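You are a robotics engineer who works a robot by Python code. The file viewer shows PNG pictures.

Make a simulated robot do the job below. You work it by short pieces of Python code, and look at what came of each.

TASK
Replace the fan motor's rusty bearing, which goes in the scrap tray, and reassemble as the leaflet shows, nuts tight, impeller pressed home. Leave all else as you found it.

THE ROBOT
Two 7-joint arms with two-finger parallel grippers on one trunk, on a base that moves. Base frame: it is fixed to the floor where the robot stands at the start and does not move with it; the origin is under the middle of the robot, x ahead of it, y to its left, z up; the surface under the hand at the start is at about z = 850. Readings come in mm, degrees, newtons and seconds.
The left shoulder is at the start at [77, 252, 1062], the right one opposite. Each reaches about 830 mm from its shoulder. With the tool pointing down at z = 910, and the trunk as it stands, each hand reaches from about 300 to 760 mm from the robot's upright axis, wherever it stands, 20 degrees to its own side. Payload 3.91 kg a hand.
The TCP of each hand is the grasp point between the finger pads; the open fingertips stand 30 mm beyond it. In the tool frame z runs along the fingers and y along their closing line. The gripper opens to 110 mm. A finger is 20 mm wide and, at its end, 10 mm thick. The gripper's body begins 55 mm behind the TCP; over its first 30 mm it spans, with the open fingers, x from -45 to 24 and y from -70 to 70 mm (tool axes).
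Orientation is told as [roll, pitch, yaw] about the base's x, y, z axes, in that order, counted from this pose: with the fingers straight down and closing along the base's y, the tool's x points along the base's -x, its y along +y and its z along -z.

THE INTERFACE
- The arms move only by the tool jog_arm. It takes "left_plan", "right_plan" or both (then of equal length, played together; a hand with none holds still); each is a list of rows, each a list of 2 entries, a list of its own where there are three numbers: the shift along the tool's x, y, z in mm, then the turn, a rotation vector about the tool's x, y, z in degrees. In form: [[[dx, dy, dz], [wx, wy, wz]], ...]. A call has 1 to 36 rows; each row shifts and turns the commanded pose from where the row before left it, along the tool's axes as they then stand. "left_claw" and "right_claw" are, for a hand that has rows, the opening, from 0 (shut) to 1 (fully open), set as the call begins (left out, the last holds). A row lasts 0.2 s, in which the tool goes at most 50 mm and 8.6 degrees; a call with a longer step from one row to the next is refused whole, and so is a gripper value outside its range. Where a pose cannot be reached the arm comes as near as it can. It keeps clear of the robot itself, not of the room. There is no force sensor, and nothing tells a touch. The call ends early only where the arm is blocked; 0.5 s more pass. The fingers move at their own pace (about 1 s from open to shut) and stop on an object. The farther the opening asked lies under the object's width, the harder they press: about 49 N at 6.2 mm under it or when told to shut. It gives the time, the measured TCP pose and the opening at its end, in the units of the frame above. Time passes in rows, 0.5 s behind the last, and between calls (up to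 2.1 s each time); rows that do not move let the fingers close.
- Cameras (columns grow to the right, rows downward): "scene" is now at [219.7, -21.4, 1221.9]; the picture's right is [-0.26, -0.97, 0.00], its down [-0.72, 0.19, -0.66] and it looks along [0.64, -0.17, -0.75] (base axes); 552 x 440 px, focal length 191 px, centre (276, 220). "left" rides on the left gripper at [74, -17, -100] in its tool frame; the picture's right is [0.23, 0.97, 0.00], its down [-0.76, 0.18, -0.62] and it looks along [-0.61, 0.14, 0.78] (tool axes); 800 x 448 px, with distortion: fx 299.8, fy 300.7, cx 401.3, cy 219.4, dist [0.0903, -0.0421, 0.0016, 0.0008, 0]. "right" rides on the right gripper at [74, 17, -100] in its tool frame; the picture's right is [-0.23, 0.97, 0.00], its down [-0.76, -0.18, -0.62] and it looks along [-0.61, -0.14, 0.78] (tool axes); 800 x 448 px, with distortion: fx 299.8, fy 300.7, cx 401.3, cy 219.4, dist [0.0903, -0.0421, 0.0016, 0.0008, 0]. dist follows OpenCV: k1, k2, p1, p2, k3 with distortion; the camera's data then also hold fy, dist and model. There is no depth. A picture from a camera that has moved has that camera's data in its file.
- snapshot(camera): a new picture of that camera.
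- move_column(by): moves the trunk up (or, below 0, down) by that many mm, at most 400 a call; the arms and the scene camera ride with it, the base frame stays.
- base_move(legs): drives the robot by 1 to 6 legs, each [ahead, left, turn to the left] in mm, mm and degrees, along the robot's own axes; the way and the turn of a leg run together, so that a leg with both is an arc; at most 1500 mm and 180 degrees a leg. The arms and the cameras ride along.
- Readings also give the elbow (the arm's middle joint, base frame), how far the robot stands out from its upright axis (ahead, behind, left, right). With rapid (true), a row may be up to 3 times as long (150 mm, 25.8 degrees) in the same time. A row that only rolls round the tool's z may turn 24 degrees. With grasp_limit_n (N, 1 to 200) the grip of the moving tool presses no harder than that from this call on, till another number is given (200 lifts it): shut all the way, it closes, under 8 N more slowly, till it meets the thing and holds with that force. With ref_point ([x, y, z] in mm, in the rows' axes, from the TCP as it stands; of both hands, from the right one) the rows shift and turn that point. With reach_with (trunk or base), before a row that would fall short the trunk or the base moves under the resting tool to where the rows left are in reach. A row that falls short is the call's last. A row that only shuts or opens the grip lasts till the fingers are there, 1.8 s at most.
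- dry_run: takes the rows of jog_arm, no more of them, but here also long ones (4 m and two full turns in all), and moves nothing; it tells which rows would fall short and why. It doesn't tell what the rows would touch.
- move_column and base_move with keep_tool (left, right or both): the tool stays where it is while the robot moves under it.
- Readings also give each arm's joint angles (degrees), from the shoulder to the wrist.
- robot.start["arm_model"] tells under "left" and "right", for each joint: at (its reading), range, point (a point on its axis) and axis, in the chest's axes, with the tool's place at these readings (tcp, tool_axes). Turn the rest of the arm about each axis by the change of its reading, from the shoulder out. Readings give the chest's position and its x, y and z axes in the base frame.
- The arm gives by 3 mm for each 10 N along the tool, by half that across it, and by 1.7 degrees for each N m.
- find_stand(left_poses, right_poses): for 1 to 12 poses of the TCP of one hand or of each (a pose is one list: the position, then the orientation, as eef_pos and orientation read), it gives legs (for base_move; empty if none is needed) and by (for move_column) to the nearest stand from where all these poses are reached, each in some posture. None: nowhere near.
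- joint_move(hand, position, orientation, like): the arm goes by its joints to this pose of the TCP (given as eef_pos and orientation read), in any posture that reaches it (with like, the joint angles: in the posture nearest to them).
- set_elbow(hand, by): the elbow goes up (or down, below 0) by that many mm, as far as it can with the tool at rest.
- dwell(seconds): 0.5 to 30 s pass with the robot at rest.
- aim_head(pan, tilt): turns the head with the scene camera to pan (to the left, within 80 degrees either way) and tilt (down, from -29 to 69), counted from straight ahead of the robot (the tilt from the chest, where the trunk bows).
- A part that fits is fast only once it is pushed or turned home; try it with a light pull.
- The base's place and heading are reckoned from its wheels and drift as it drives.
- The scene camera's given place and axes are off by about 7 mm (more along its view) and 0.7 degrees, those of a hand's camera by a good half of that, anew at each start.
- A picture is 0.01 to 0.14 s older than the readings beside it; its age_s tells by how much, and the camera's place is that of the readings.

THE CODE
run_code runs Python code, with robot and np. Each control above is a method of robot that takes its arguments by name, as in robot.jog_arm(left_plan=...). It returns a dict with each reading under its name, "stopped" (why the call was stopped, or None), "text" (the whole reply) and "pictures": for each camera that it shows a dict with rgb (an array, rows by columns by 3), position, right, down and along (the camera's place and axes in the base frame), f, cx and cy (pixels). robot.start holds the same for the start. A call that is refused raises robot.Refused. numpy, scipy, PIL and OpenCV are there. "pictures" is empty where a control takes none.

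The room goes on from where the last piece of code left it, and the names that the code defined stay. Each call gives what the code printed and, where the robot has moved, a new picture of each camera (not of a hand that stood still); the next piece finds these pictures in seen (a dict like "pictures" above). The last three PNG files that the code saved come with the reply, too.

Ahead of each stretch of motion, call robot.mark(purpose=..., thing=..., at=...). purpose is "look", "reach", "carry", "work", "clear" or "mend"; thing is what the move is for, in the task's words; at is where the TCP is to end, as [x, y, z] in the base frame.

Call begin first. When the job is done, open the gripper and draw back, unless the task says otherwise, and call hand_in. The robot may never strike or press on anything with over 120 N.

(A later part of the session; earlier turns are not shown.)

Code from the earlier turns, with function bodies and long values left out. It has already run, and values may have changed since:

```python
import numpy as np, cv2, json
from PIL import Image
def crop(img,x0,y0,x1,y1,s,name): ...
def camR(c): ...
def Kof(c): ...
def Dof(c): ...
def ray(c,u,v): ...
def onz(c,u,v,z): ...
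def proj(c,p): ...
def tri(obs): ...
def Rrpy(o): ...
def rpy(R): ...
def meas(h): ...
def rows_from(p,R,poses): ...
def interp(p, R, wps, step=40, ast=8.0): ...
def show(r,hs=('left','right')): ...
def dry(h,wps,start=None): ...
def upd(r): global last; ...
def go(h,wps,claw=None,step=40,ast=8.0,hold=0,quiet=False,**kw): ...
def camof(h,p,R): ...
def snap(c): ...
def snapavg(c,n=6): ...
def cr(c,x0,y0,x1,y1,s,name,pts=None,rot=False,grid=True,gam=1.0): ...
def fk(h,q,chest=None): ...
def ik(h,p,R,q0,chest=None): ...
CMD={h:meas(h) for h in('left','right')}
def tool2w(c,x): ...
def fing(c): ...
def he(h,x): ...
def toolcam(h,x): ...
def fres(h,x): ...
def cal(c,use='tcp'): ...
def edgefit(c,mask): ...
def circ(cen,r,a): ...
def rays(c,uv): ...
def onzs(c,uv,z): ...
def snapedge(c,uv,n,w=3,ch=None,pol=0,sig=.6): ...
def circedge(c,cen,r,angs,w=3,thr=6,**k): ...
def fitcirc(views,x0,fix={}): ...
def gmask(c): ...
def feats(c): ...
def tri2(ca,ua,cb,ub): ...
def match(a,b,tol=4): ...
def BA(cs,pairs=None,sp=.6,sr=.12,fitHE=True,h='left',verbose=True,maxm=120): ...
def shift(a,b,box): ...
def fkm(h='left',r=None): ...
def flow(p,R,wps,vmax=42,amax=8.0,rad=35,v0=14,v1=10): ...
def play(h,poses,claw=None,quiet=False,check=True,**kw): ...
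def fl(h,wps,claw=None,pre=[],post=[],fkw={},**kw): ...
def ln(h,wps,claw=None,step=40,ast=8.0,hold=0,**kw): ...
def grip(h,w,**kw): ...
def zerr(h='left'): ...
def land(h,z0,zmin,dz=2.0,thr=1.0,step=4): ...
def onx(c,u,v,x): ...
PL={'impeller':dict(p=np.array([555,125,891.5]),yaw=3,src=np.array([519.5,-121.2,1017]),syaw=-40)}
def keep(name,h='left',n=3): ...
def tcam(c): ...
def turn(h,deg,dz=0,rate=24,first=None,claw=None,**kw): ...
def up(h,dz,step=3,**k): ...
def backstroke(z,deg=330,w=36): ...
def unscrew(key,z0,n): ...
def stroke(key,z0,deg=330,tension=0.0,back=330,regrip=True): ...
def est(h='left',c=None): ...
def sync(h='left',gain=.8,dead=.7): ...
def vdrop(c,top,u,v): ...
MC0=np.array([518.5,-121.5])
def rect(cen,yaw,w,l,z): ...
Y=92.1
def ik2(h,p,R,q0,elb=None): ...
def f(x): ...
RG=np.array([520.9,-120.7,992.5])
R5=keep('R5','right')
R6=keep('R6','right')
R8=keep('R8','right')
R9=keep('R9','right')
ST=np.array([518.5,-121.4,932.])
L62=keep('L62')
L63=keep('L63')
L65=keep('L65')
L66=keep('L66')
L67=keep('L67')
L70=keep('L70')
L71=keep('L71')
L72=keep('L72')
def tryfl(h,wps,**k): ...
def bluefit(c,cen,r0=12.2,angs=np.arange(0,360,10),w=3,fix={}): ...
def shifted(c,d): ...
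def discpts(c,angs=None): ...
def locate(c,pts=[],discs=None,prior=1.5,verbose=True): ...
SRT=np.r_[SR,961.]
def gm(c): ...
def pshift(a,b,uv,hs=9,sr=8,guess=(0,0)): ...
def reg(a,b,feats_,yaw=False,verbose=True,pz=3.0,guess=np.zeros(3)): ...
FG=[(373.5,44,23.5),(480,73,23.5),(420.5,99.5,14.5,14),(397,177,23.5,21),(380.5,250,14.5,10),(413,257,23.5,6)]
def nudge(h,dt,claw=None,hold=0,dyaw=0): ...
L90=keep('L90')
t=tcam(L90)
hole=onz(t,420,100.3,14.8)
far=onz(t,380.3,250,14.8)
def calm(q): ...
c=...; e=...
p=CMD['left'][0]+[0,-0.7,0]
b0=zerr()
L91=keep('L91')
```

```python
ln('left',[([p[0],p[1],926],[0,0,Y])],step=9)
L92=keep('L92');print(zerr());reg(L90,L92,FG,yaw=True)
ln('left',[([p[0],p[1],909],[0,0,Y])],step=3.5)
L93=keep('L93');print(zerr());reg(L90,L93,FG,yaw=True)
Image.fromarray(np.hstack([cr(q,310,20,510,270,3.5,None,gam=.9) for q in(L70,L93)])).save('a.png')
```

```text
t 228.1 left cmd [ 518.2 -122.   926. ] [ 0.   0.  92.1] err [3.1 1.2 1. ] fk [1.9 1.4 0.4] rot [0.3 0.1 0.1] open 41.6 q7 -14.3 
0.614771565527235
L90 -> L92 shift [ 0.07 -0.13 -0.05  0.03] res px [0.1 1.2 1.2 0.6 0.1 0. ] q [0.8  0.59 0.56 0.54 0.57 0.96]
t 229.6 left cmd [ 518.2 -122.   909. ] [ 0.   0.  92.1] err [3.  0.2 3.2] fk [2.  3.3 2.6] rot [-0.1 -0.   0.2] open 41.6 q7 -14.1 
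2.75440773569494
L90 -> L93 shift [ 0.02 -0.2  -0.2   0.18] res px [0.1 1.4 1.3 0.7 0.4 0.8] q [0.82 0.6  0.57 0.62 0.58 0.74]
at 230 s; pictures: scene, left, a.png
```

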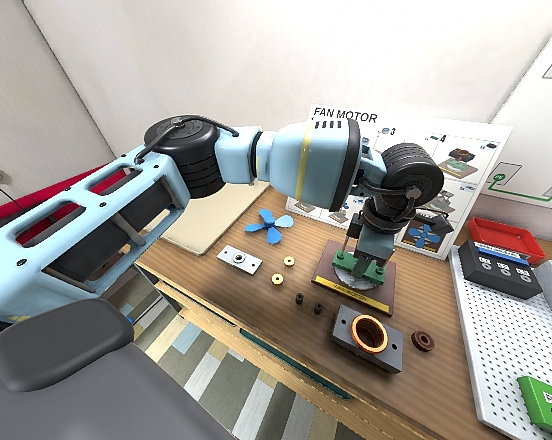

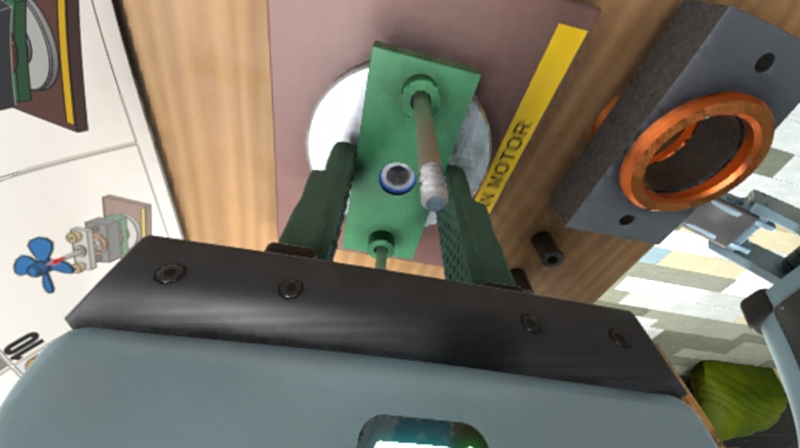

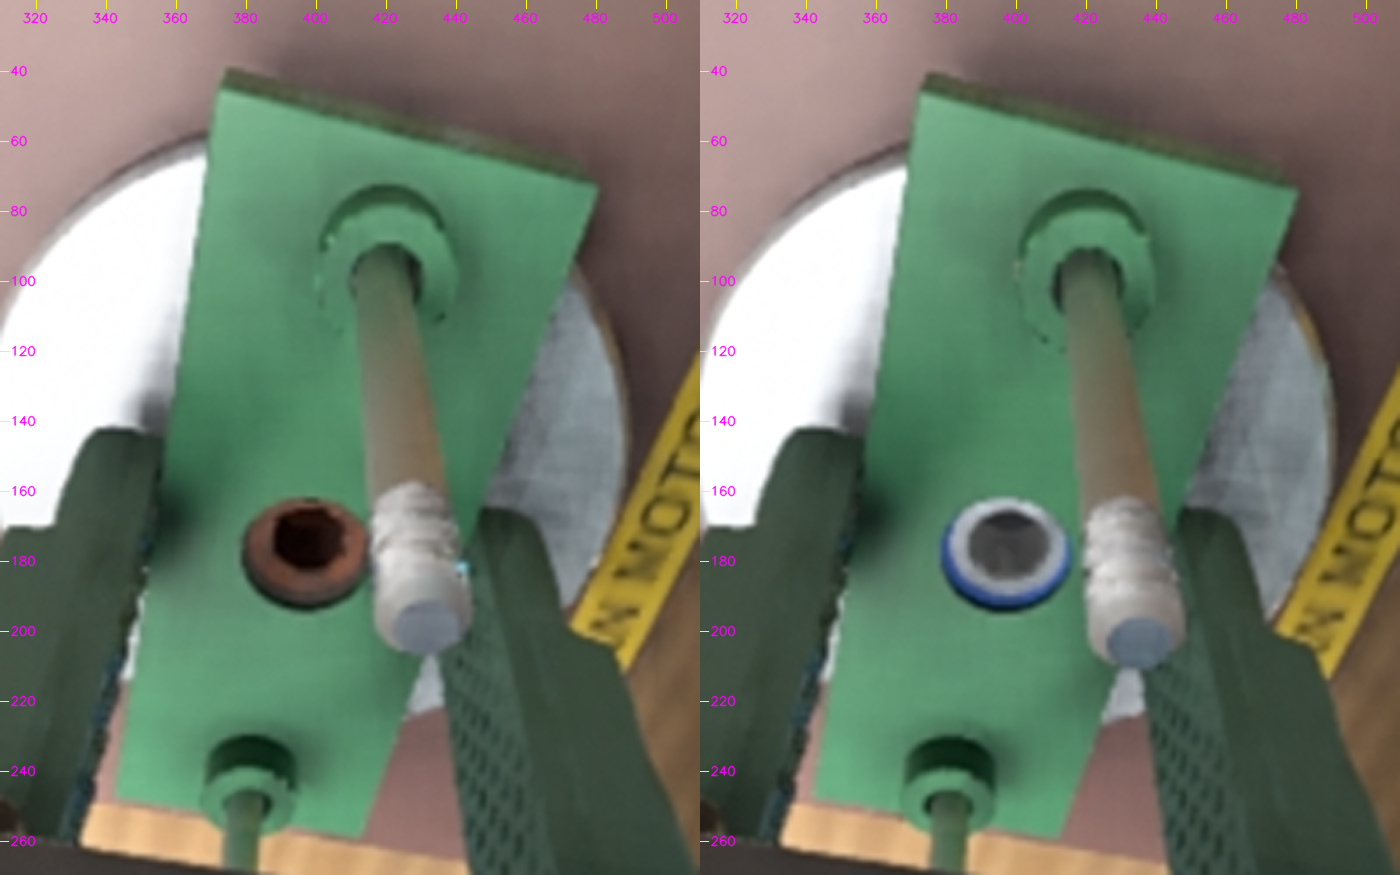

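```python
robot.mark(purpose="clear",thing="green plate",at=[518.2,-122,1005])
up('left',1.5,claw=72,hold=1)
g=PL['stator']['p']
robot.mark(purpose="reach",thing="stator",at=g.tolist())
fl('left',[([518.2,-122,1005],[0,0,Y],25),([g[0],g[1],1005],[0,0,Y],45),([g[0],g[1],905],[0,0,Y])],post=[(g,[0,0,Y],6)])
L94=keep('L94')
FS=[(346,45.5,13.5,8),(507,86,13.5,8),(420,101.5,13.5,13),(380.5,251.5,13.5,9),(397,150,5.5,18),(397,232,5.5,14),(345,192,5.5,12),(450,192,5.5,12)]
reg(L65,L66,FS,yaw=True);reg(L66,L67,FS,yaw=True);d=reg(L66,L94,FS,yaw=True)
Image.fromarray(np.hstack([cr(q,310,20,520,270,3.3,None,gam=.9) for q in(L66,L94)])).save('a.png')
```

```text
t 230.2 left cmd [ 518.2 -122.   910.5] [ 0.   0.  92.1] err [ 3.1  1.8 -0.2] fk [ 2.4  2.6 -0.1] rot [-0.1 -0.   0.2] open 72.7 q7 -14.0 
t 233.0 left cmd [ 393.4 -165.7  892.8] [ 0.   0.  92.1] err [ 1.7  3.5 -0.6] fk [ 2.2  2.8 -0.8] rot [-0.1 -0.   0.2] open 72.7 q7 10.0 
L65 -> L66 shift [ 0.07 -0.   -0.15  0.07] res px [0.2 0.3 0.2 0.1 2.3 0.1 1.2 0.3] q [0.98 0.65 0.99 1.   0.73 0.92 0.75 0.94]
L66 -> L67 shift [ 0.95 -0.34  0.14  0.07] res px [0.2 0.3 0.1 0.  0.4 0.5 0.6 0.7] q [0.99 0.95 0.98 1.   0.95 0.93 0.69 0.8 ]
L66 -> L94 shift [ 0.98  0.87 -2.18 -0.01] res px [0.1 0.2 0.1 0.1 0.7 0.2 0.4 0.4] q [0.99 0.93 0.98 0.99 0.96 0.93 0.74 0.81]
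at 233 s; pictures: scene, left, a.png
```

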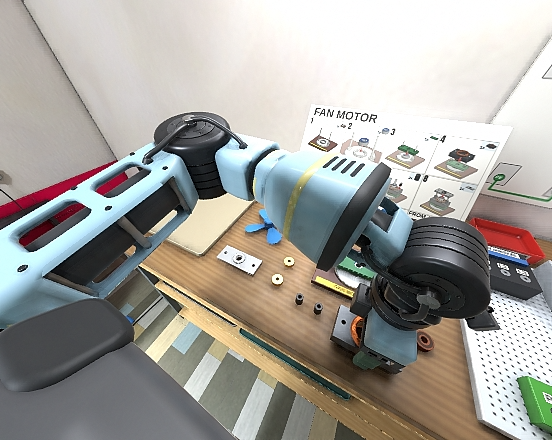

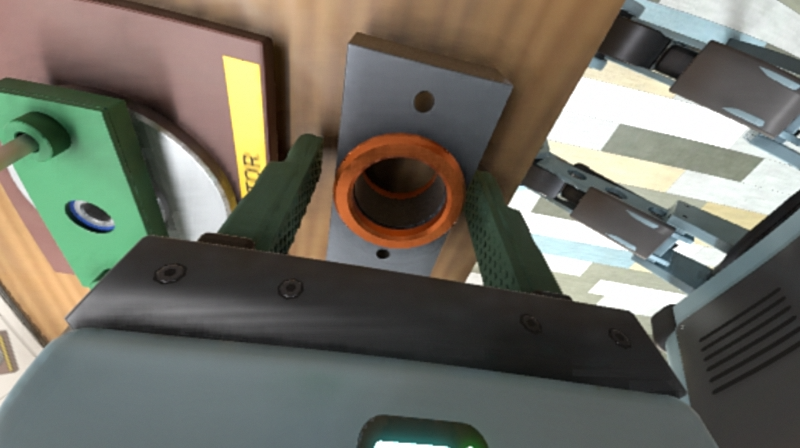

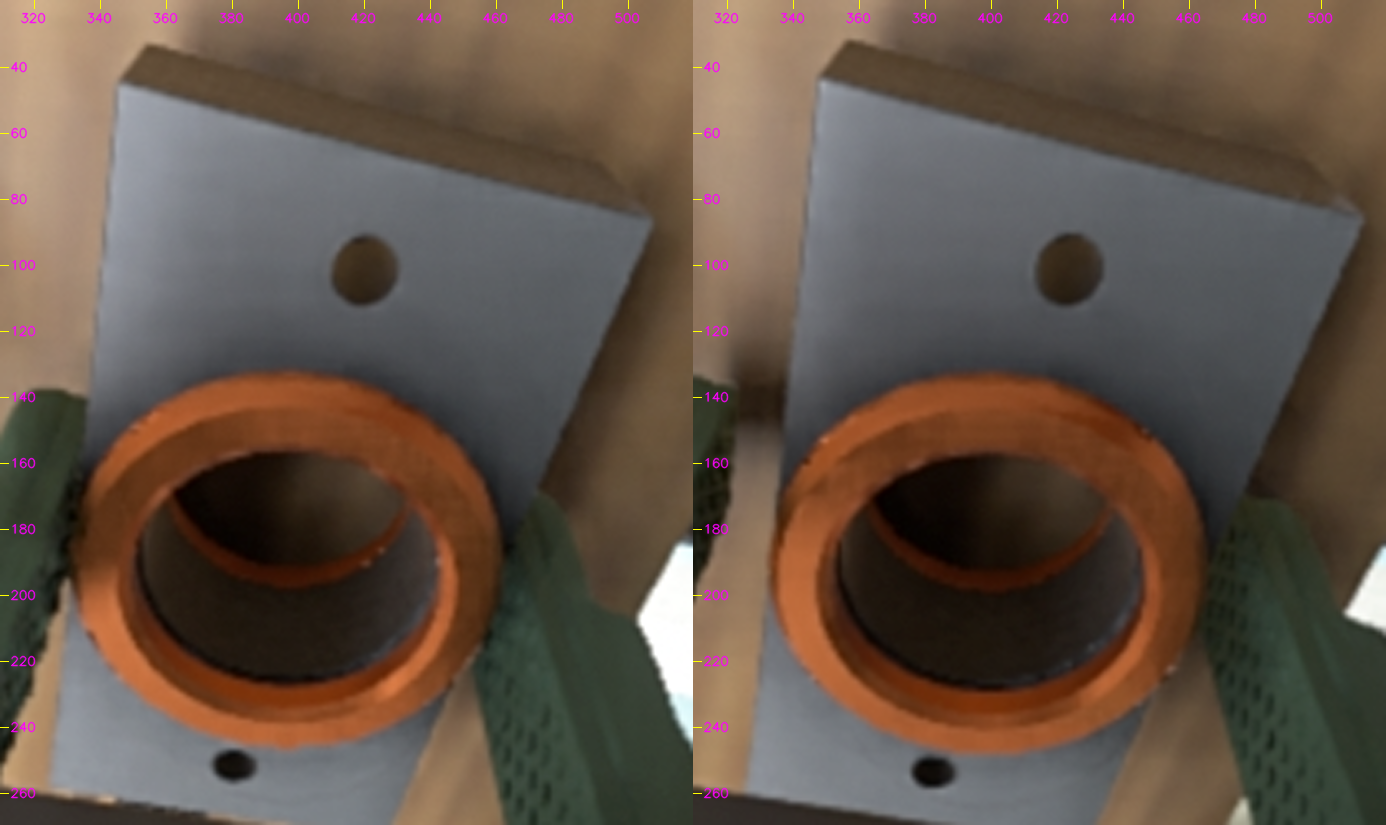

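```python
nudge('left',d[:3]);grip('left',0);L95=keep('L95');dS=reg(L66,L95,FS,yaw=True)
robot.mark(purpose="carry",thing="stator",at=ST.tolist())
p=CMD['left'][0]
fl('left',[([p[0],p[1],1018],[0,0,Y],45),([518.5,-121.4,1018],[0,0,Y],12),([518.5,-121.4,1003],[0,0,Y])],fkw=dict(vmax=32))
sync()
L96=keep('L96');dS=reg(L66,L96,FS,yaw=True)
Image.fromarray(np.hstack([cr(q,310,0,520,270,3.4,None,gam=.9) for q in(L65,L96)])).save('a.png')
```

```text
t 233.8 left cmd [ 392.6 -166.7  895. ] [ 0.   0.  92.1] err [ 1.4  1.5 -1.2] fk [ 1.5  2.  -1. ] rot [-0.1 -0.   0.2] open 72.7 q7 10.3 
t 234.9 left cmd [ 392.6 -166.7  895. ] [ 0.   0.  92.1] err [ 2.2  1.9 -0.7] fk [ 2.6  1.8 -1.1] rot [-0.1 -0.   0.2] open 57.6 q7 10.0 
L66 -> L95 shift [-0.3   0.02 -0.04 -0.06] res px [0.  0.  0.1 0.1 0.  0.1 0.1 0.6] q [1.   0.99 1.   1.   0.96 0.96 0.97 0.95]
t 237.8 left cmd [ 518.5 -121.4 1003. ] [ 0.   0.  92.1] err [1.  1.4 1. ] fk [1.4 1.3 0.2] rot [-0.1 -0.   0.2] open 57.6 q7 -15.8 
sync [-0.3 -0.  -0.4] -> [0. 0. 0.]
L66 -> L96 shift [-0.33  0.01 -0.04 -0.14] res px [0.1 0.5 0.3 0.1 3.9 0.  0.2 0.4] q [0.98 0.76 0.99 0.99 0.72 0.91 0.68 0.94]
at 238 s; pictures: scene, left, a.png
```

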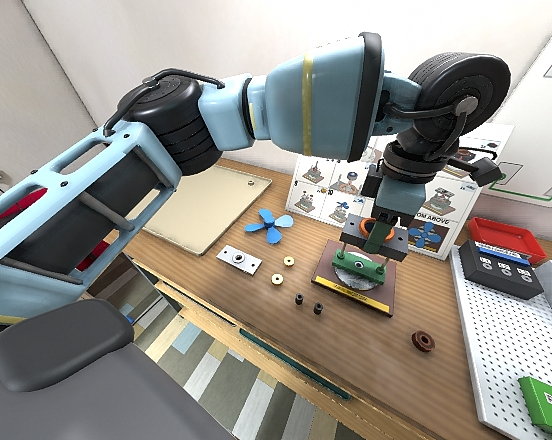

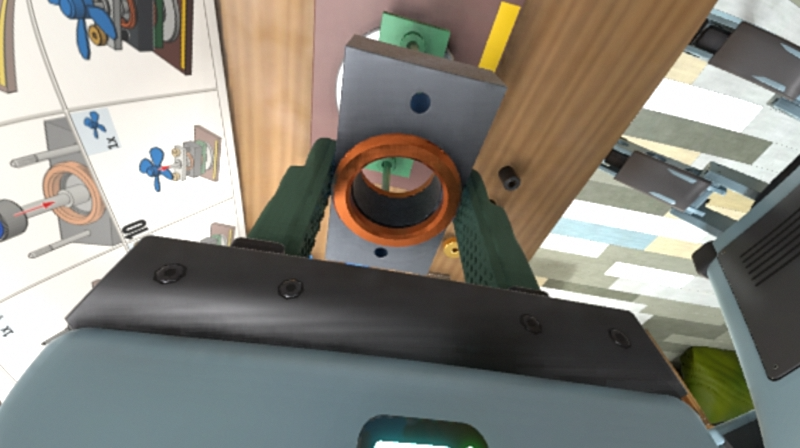

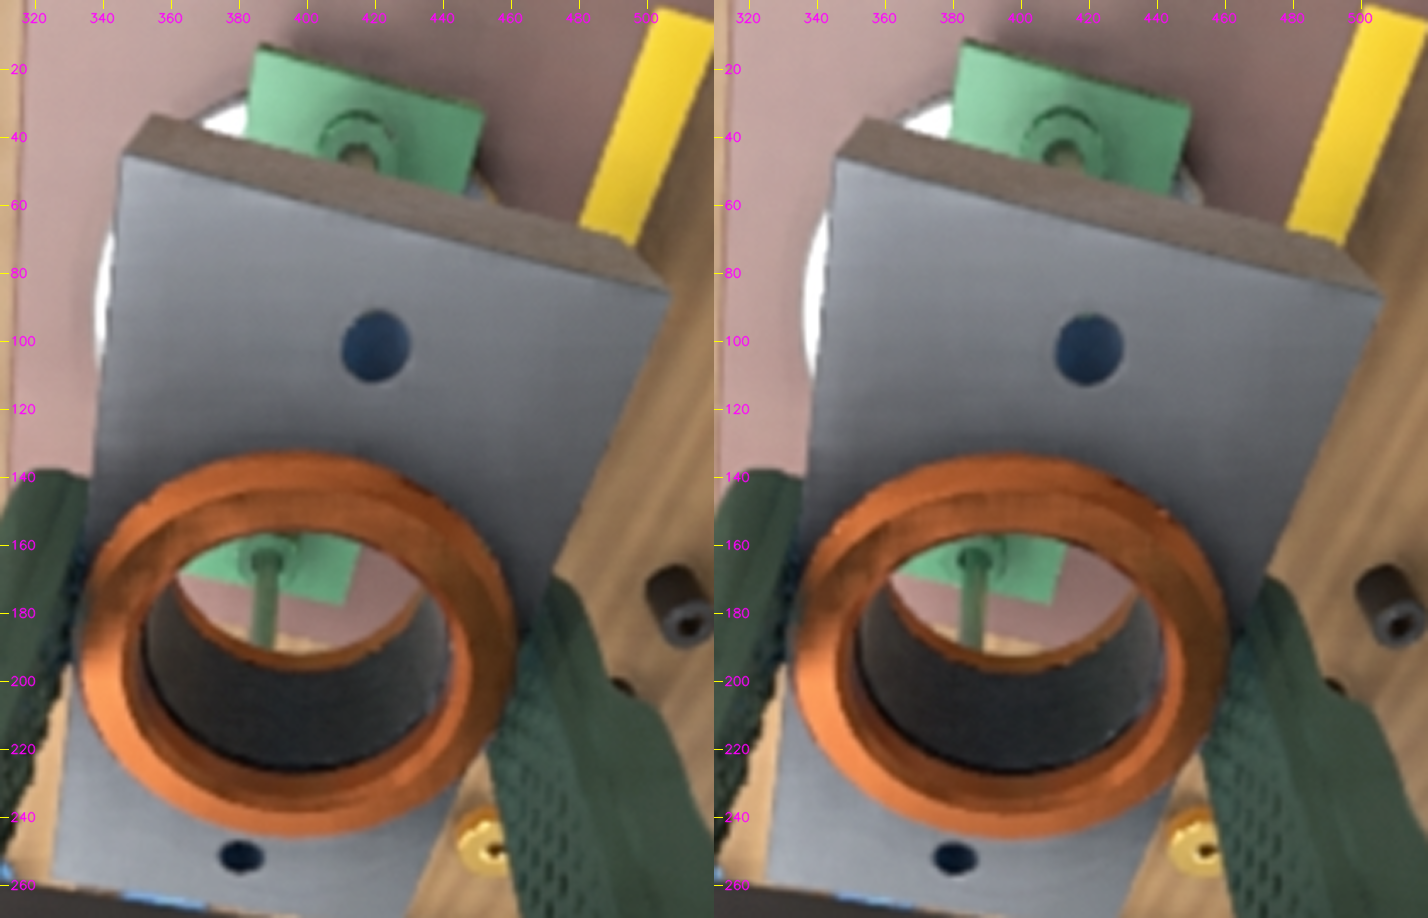

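```python
t=tcam(L96);print('holes',onz(t,420,102.3,13.5),onz(t,380.5,251.8,13.5))
for q,a,b in[(L65,(415.5,47.5),(388,165)),(L96,(413.5,46),(386.5,164.7))]:
    print(q['name'],onz(t,*a,1003-896.5),onz(t,*b,1003-896.5))
FB=[(502.5,2.5,142,7),(414,42,107,8),(388,165,107,7),(512,180,133,10)]
reg(L65,L96,FB)
p=CMD['left'][0]+[0.7,-0.5,0];b0=zerr()
ln('left',[([p[0],p[1],986],[0,0,Y])],step=3.5)
L97=keep('L97');print(b0,zerr());reg(L96,L97,FS,yaw=True)
```

```text
holes [39.43  0.11 13.5 ] [-40.29  -0.08  13.5 ]
L65 [ 41.19   1.24 106.5 ] [-39.02   0.42 106.5 ]
L96 [ 41.67  -0.12 106.5 ] [-39.02  -0.76 106.5 ]
L65 -> L96 shift [ 0.14 -1.44 -0.88 -0.  ] res px [0.2 0.3 0.2 0.2] q [0.98 0.85 0.77 0.97]
t 239.2 left cmd [ 519.2 -121.9  986. ] [ 0.   0.  92.1] err [ 1.4  1.2 -0.5] fk [1.8 0.8 0.2] rot [0.  0.  0.2] open 57.6 q7 -15.4 
0.41439285727392416 0.02104079884315979
L96 -> L97 shift [ 0.03  0.01 -0.05  0.06] res px [0.1 0.6 0.2 0.1 0.3 0.  0.  0.1] q [1.   0.67 0.8  1.   0.83 0.98 0.98 0.97]
at 239 s; pictures: scene, left
```

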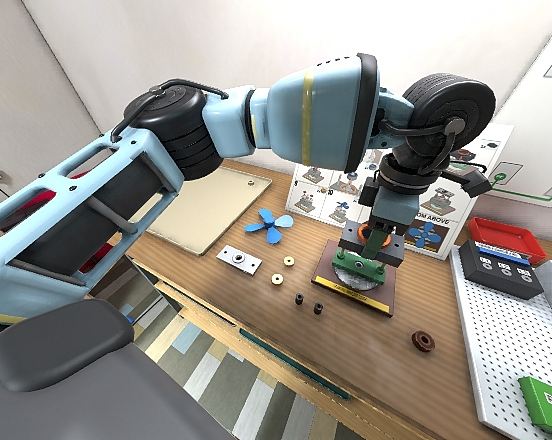

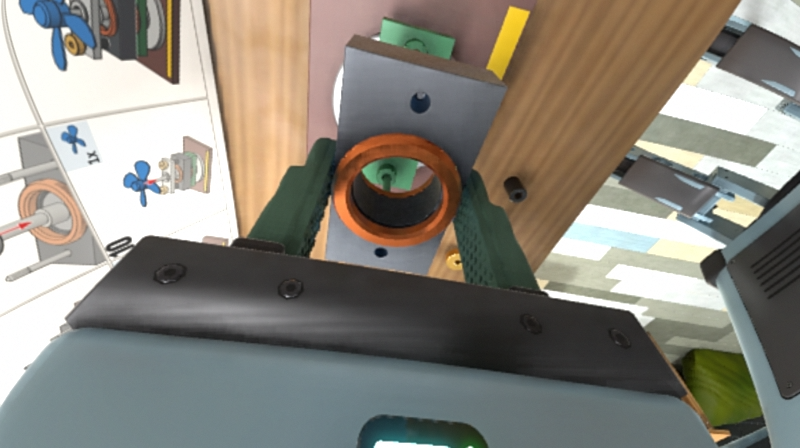

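```python
ln('left',[([p[0],p[1],945],[0,0,Y],9),([p[0],p[1],932],[0,0,Y],3.5)])
L98=keep('L98');print(zerr());reg(L96,L98,FS,yaw=True)
Image.fromarray(np.hstack([cr(q,310,10,520,270,3.4,None,gam=.9) for q in(L63,L98)])).save('a.png')
```

```text
t 241.1 left cmd [ 519.2 -121.9  932. ] [ 0.   0.  92.1] err [0.4 2.4 4.1] fk [3.1 2.  3.6] rot [-0.6 -0.2  0.3] open 57.6 q7 -14.3 
3.7440794335252576
L96 -> L98 shift [ 0.56  0.04 -0.21  0.69] res px [0.2 5.8 2.6 1.8 2.2 1.1 0.9 0.7] q [0.95 0.39 0.61 0.41 0.63 0.8  0.82 0.9 ]
at 241 s; pictures: scene, left, a.png
```

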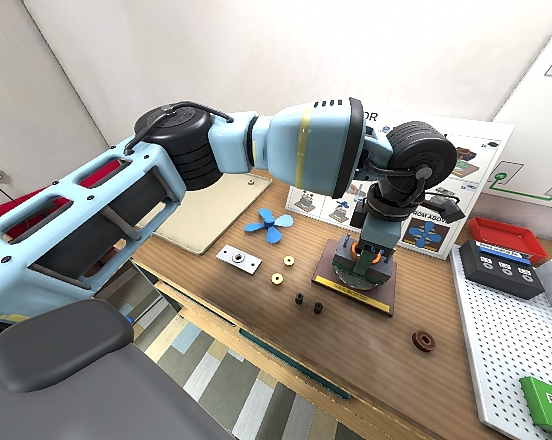

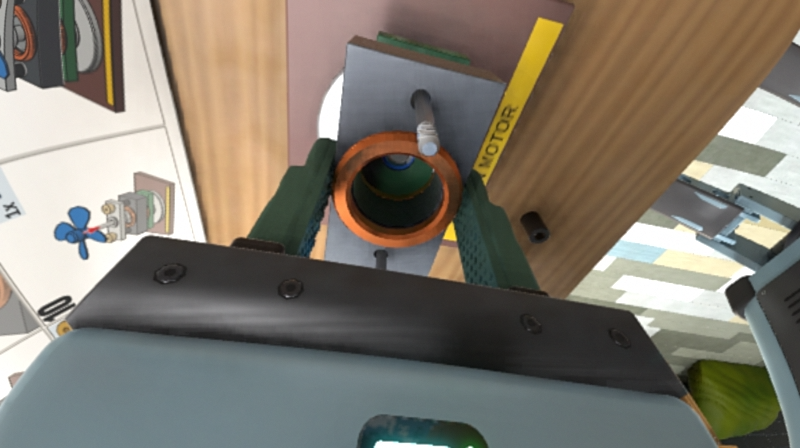

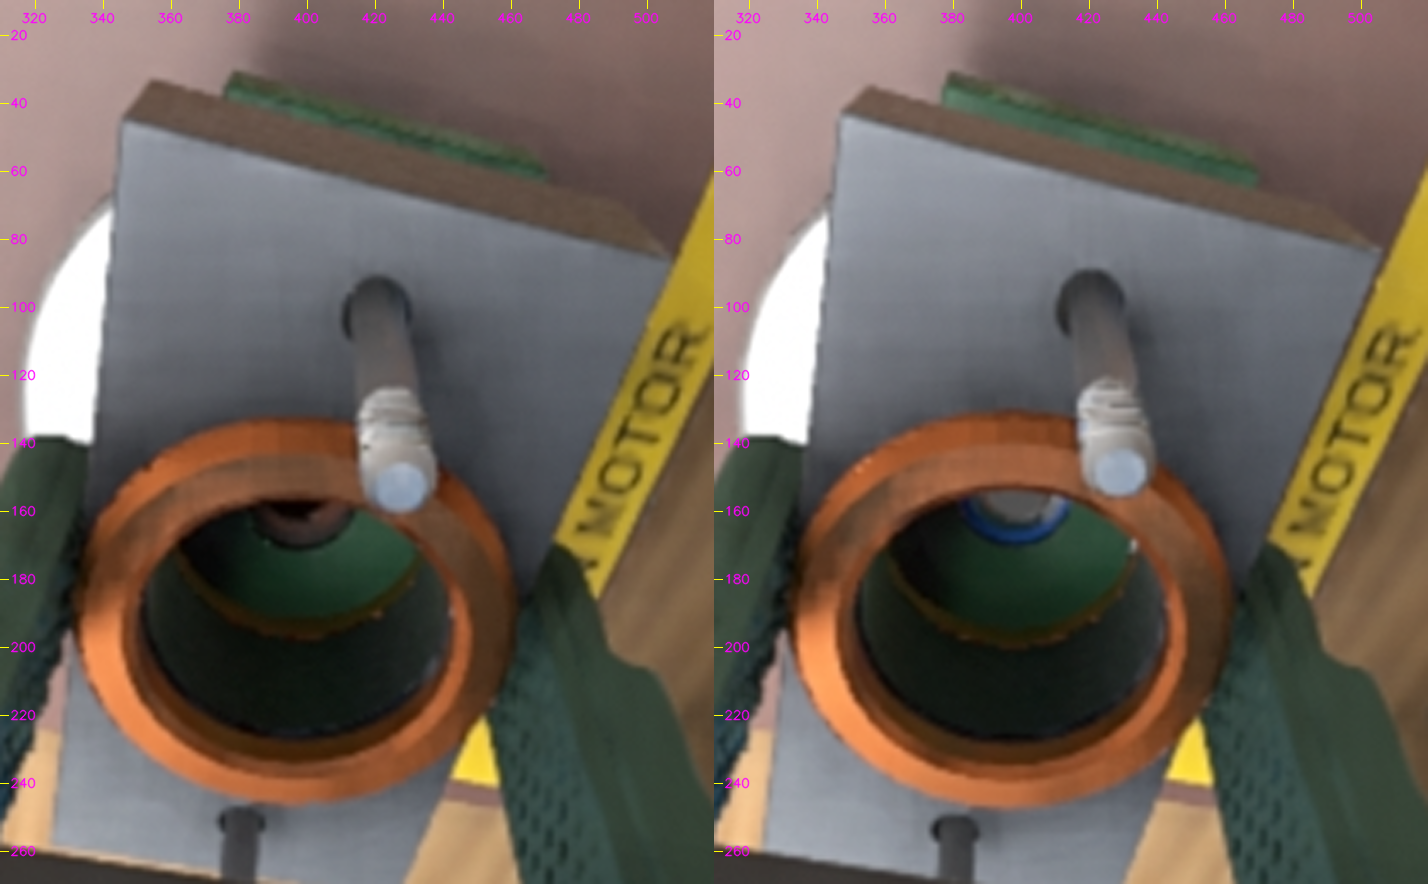

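```python
robot.mark(purpose="clear",thing="stator",at=[519,-122,975])
up('left',2,claw=72,hold=1)
L99=keep('L99');reg(L62,L99,FS,yaw=True)
Image.fromarray(np.hstack([cr(q,310,10,520,270,3.4,None,gam=.9) for q in(L62,L99)])).save('a.png')
```

```text
t 241.8 left cmd [ 519.2 -121.9  934. ] [ 0.   0.  92.1] err [0.5 2.9 1.9] fk [3.1 2.7 1.3] rot [-0.1 -0.1  0.5] open 72.7 q7 -14.3 
L62 -> L99 shift [-0.05 -0.06  1.02  0.03] res px [0.1 0.5 0.4 0.5 1.9 0.2 0.2 0.6] q [1.   0.94 0.69 0.86 0.64 0.96 0.99 0.86]
at 242 s; pictures: scene, left, a.png
```

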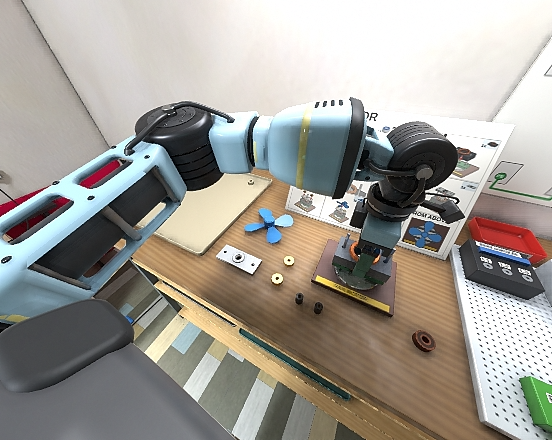

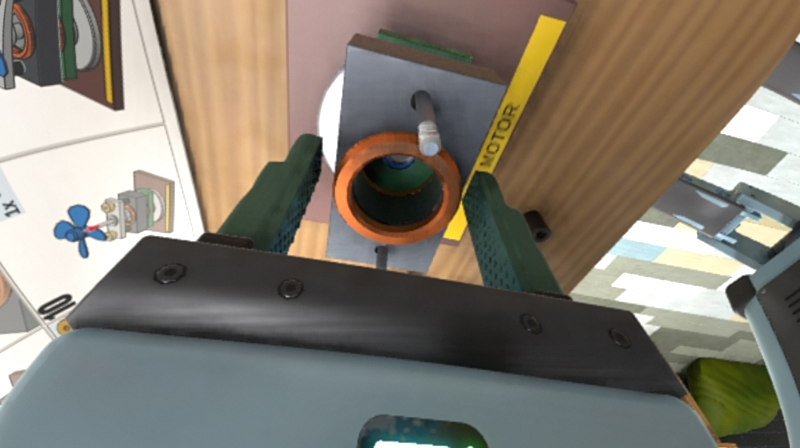

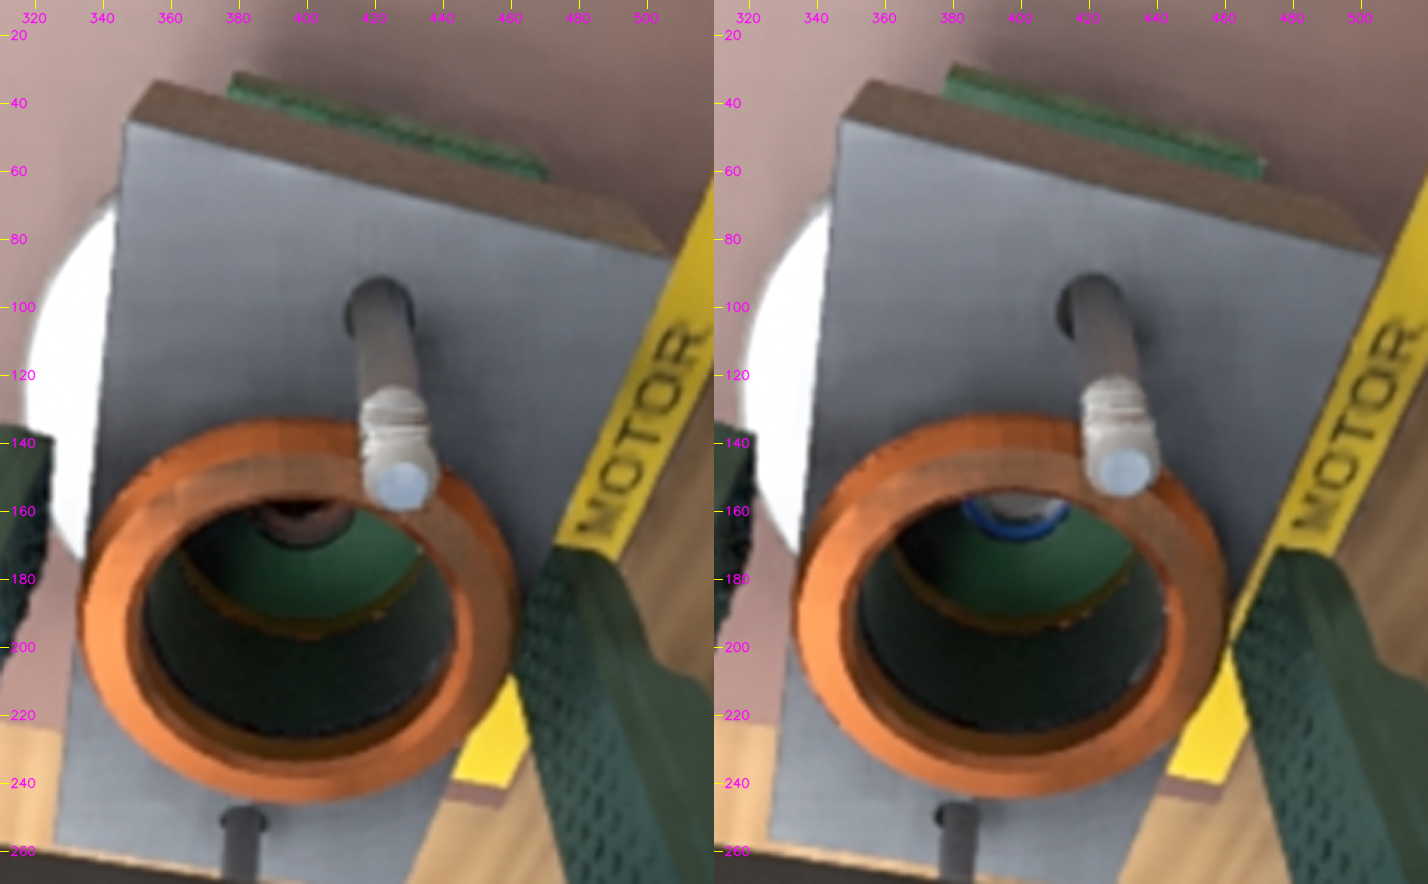

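```python
fl('left',[([519.2,-121.9,1008],[0,0,Y],30),([425,100,1000],[0,0,Y])])
robot.mark(purpose="carry",thing="rotor",at=RG.tolist())
fl('right',[([520.9,-120.7,1110],[0,0,0],22),([520.9,-120.7,1074.5],[0,0,0])])
R10=keep('R10','right')
FR_=[(407,100,72,10),(385,125,62,8),(430,125,62,8),(407,136,42,10),(408,203,3,9)]
print('rotor in hand');reg(R8,R10,FR_)
FM=[(463.5,97,110,7),(354,128,110,7),(334,74,151,7),(474.5,112,151,7),(406,81,185,10),(406,62,143,10)]
print('motor');reg(R8,R10,FM)
Image.fromarray(np.hstack([cr(q,325,20,495,220,4.2,None,gam=.9) for q in(R8,R10)])).save('a.png')
```

```text
t 244.7 left cmd [ 425.  100. 1000.] [ 0.   0.  92.1] err [1.3 1.9 2.2] fk [1.9 1.7 1.9] rot [-0.1 -0.1  0.5] open 72.7 q7 -18.9 
t 247.3 right cmd [ 520.9 -120.7 1074.5] [0. 0. 0.] err [ 1.6 -0.4  0.1] fk [ 0.6 -0.9  0.4] rot [ 0.  -0.4  0. ] open 8.8 q7 -111.4 
rotor in hand
R8 -> R10 shift [-0.02 -0.01  0.14  0.  ] res px [1.6 0.1 0.3 0.1 0.1] q [0.7  0.99 0.99 0.99 0.96]
motor
R8 -> R10 shift [0.28 0.6  0.13 0.  ] res px [0.2 0.8 0.2 0.7 7.2 0.1] q [0.95 0.98 0.99 1.   0.31 0.91]
at 247 s; pictures: scene, right, left, a.png
```

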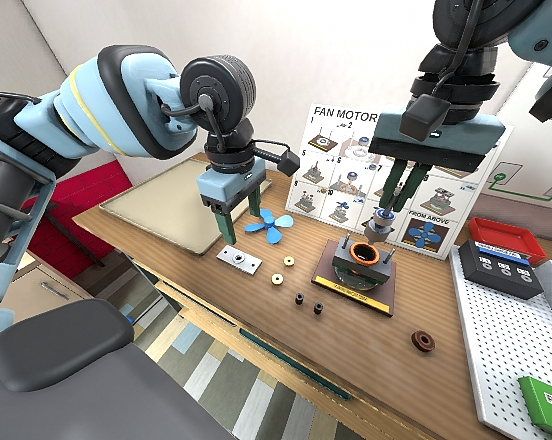

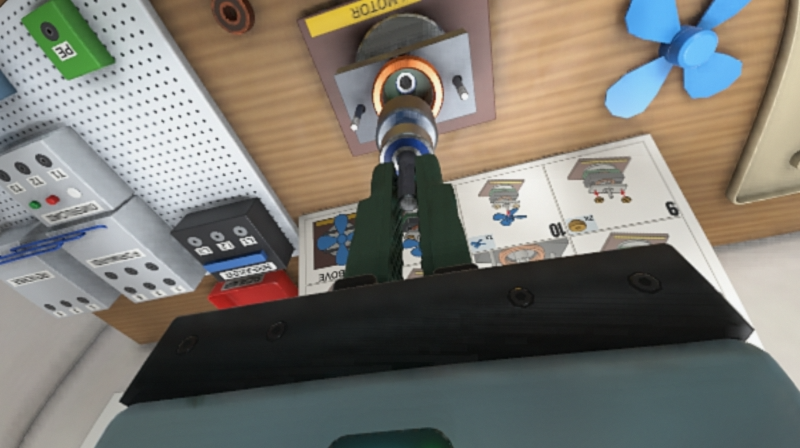

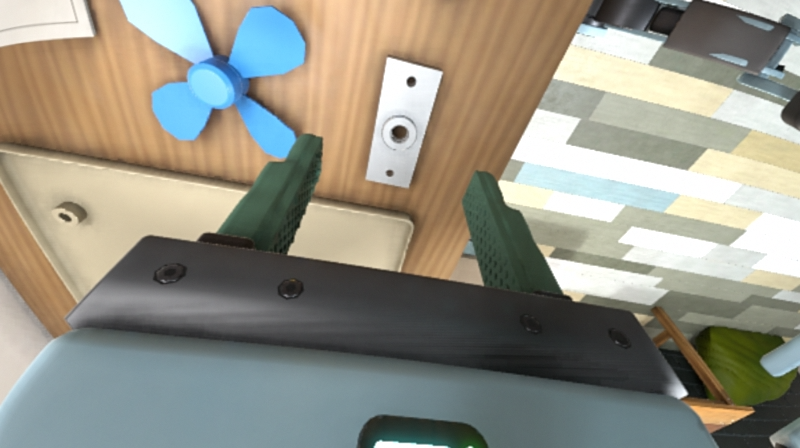

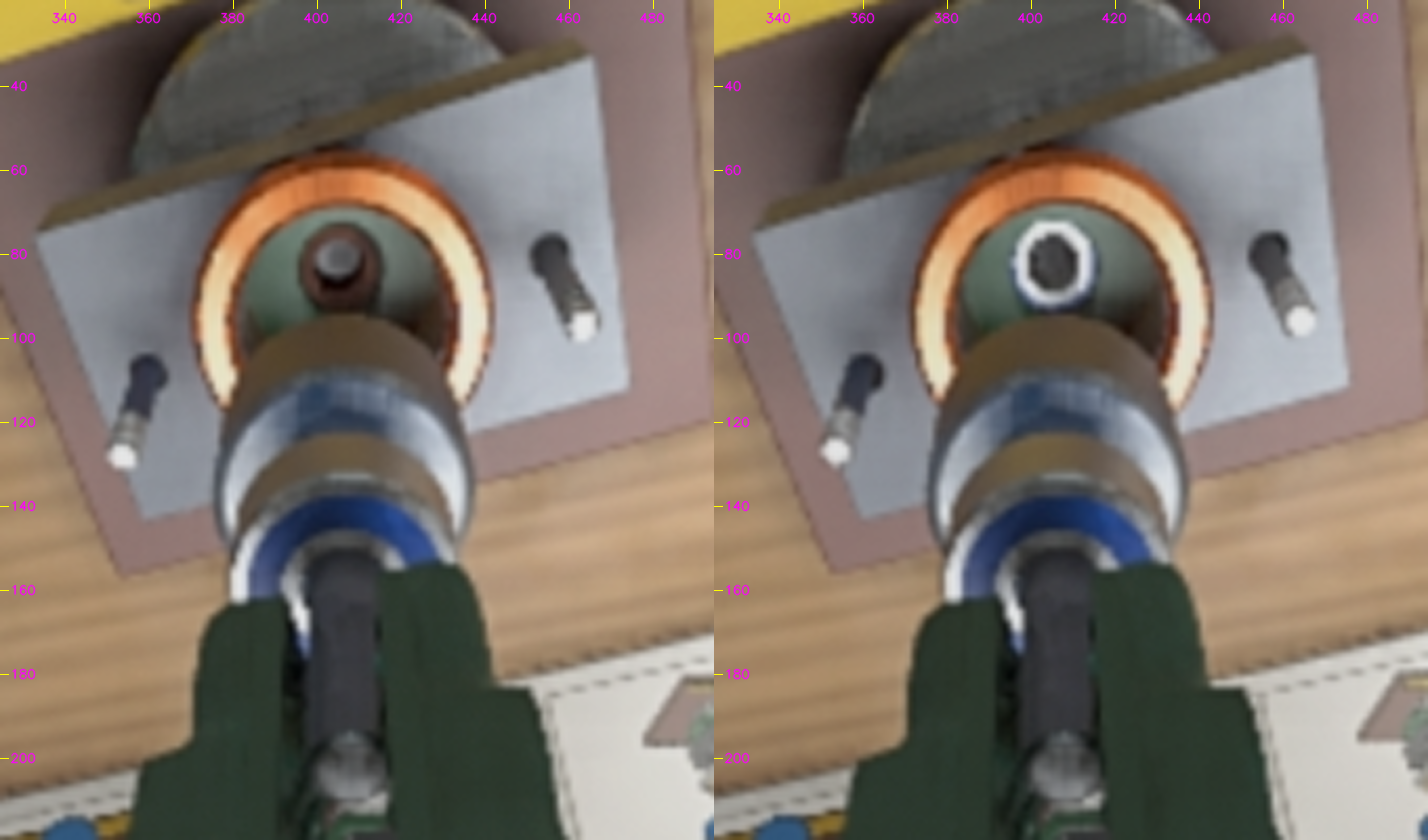

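```python
ln('right',[([520.6,-120.2,1035],[0,0,0],14),([520.6,-120.2,1010],[0,0,0],7)])
R11=keep('R11','right');reg(R6,R11,FR_)
FM6=[(484,140,45,8),(339.5,177,45,8),(300,45,145,8),(513,149,145,7),(345,190,145,6)]
dm=reg(R6,R11,FM6)
Image.fromarray(np.hstack([cr(q,290,20,525,220,3,None,gam=.9) for q in(R6,R11)])).save('a.png')
FM5=[(493,153,29,8),(333.5,191,29,8),(290,50,129,8)]
print('R5->R6',reg(R5,R6,FM5,guess=np.array([0,0,16.]),pz=.7))
```

```text
t 249.2 right cmd [ 520.6 -120.2 1010. ] [0. 0. 0.] err [-0.7  0.3  0.4] fk [-0.6  1.1  0.1] rot [-0.1 -0.3 -0. ] open 8.8 q7 -108.2 
R6 -> R11 shift [-0.1  -0.13  0.24 -0.  ] res px [1.6 0.3 0.4 0.  0.3] q [0.93 0.91 0.85 0.99 0.99]
R6 -> R11 shift [ 0.04 -1.92  1.61  0.  ] res px [0.4 0.1 0.2 0.2 0.2] q [0.92 0.95 1.   0.97 0.97]
R5 -> R6 shift [-0.28  0.66 15.5   0.  ] res px [0.8 0.6 0.3] q [0.8  0.9  0.99]
R5->R6 [-0.28  0.66 15.5   0.  ]
at 249 s; pictures: scene, right, a.png
```

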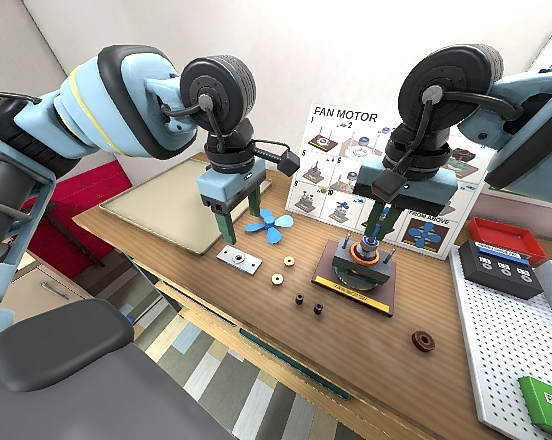

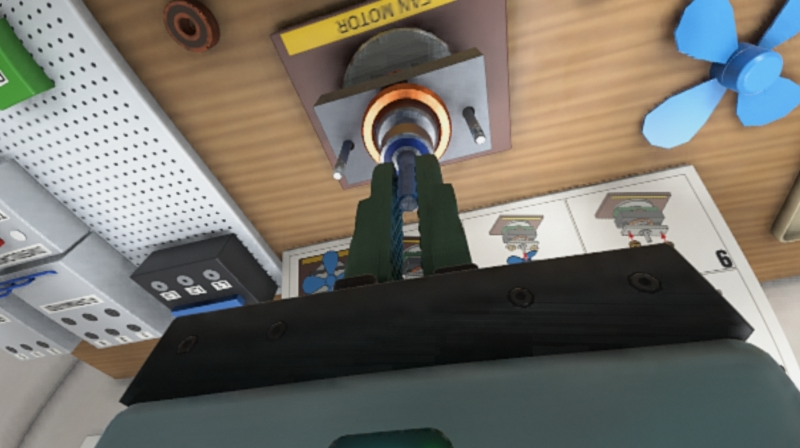

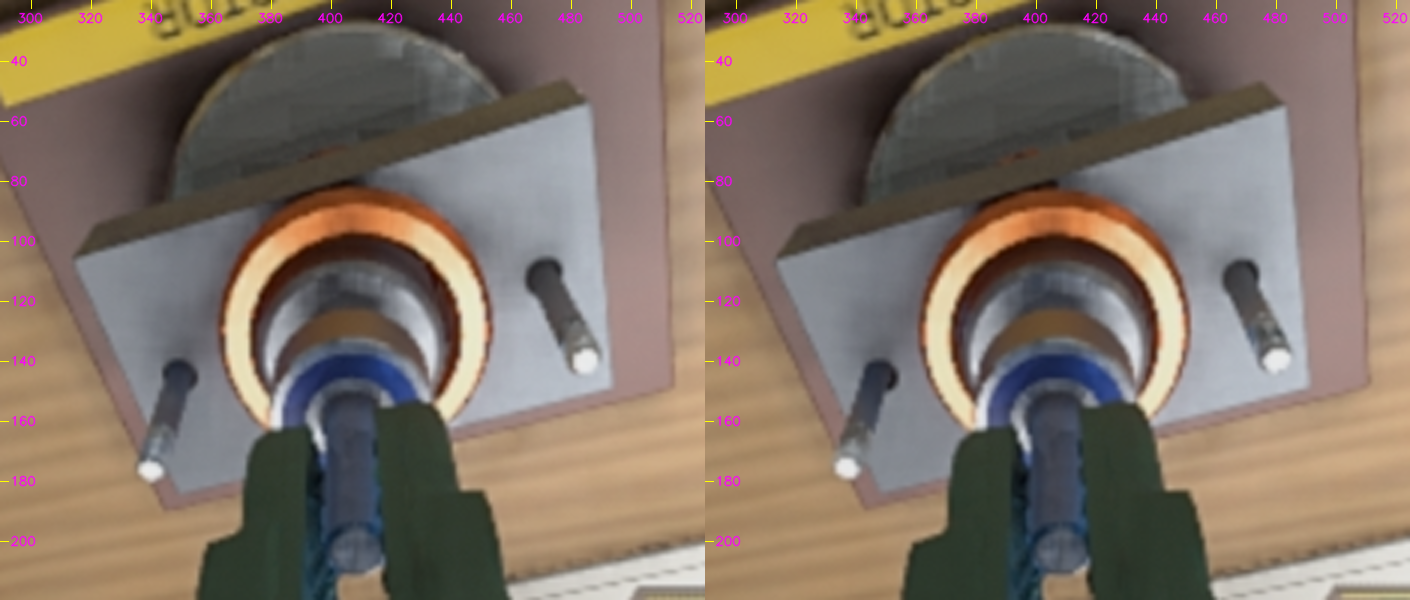

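```python
b0=zerr('right')
ln('right',[([520.8,-121.3,1009],[0,0,0],3),([520.8,-121.3,999],[0,0,0],2.5)])
R12=keep('R12','right');print(b0,zerr('right'));reg(R6,R12,FR_);reg(R5,R12,FM5,guess=np.array([0,0,6.]),pz=1)
```

```text
t 250.8 right cmd [ 520.8 -121.3  999. ] [0. 0. 0.] err [-0.2  0.3 -0.4] fk [-1.1  1.  -0.4] rot [ 0.  -0.3  0. ] open 8.8 q7 -107.9 
0.18470474500338696 -0.4263369058930948
R6 -> R12 shift [-0.21 -0.12  0.36 -0.  ] res px [6.  0.4 0.4 0.2 0.2] q [0.61 0.79 0.88 0.98 0.97]
R5 -> R12 shift [-0.02 -0.02  5.83  0.  ] res px [0.4 0.1 0.1] q [0.77 0.89 0.99]
at 251 s; pictures: scene, right
```

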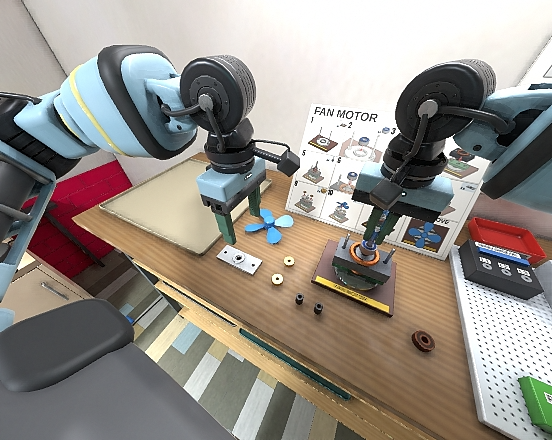

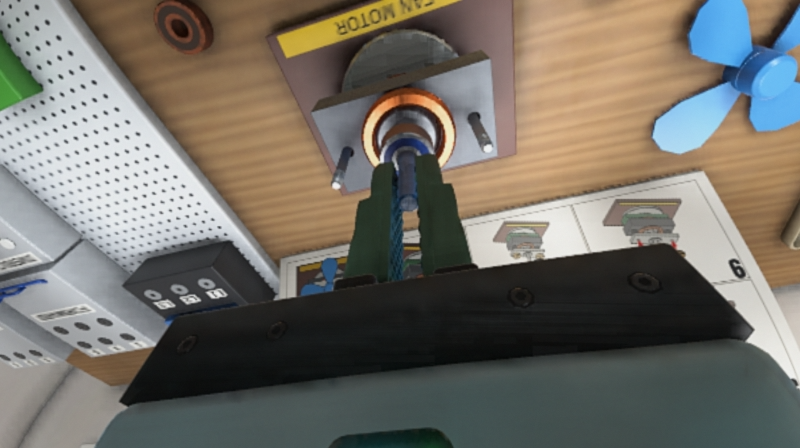

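```python
ln('right',[([520.8,-121.3,990],[0,0,0],2.3)])
R13=keep('R13','right');print(zerr('right'));reg(R5,R13,FR_);reg(R5,R13,FM5,pz=2)
Image.fromarray(np.hstack([cr(q,290,20,525,220,3,None,gam=.9) for q in(R5,R13)])).save('a.png')
```

```text
t 251.7 right cmd [ 520.8 -121.3  990. ] [0. 0. 0.] err [0.  0.7 3.5] fk [-0.5  0.6  2.4] rot [ 0.3 -0.3  0. ] open 8.8 q7 -107.8 
2.7634948427096333
R5 -> R13 shift [-0.18 -0.09  0.16 -0.  ] res px [0.5 1.4 0.2 0.2 0.1] q [0.87 0.85 0.99 0.99 0.98]
R5 -> R13 shift [ 0.06 -0.05 -0.62 -0.  ] res px [0.1 0.4 0.6] q [0.94 0.97 1.  ]
at 252 s; pictures: scene, right, a.png
```

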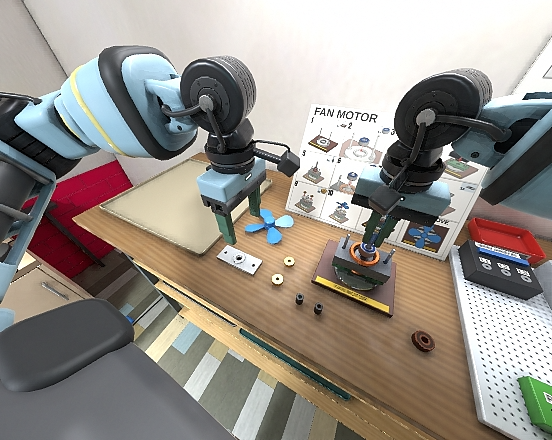

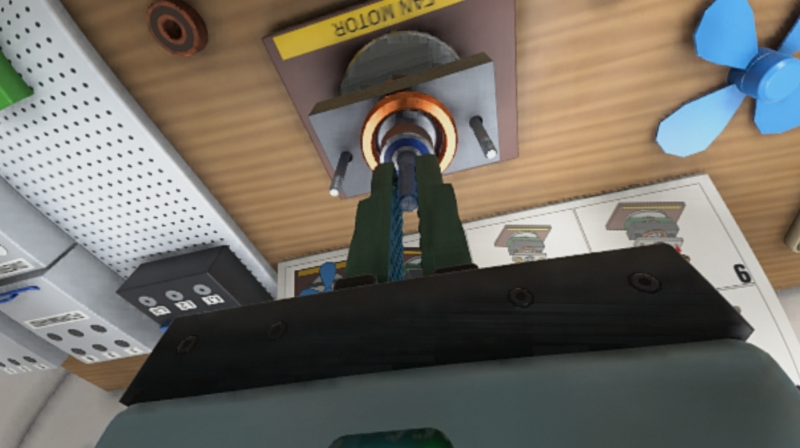

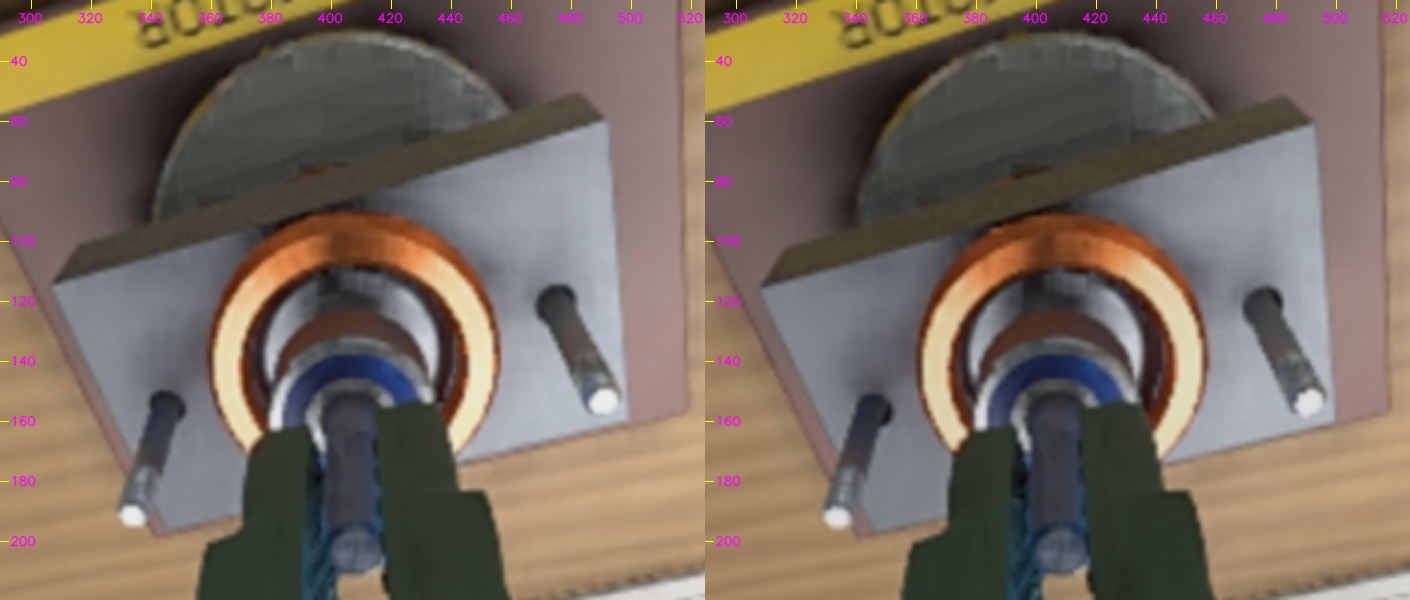

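```python
cr(R9,455,100,655,280,6,'a.png',gam=.7)
cr(R10,160,185,320,320,7,'b.png',gam=.7)
S26=snapavg('scene',6);cr(S26,440,200,552,310,10,'c.png',gam=.8)
```

```text
at 252 s; pictures: a.png, b.png, c.png
```

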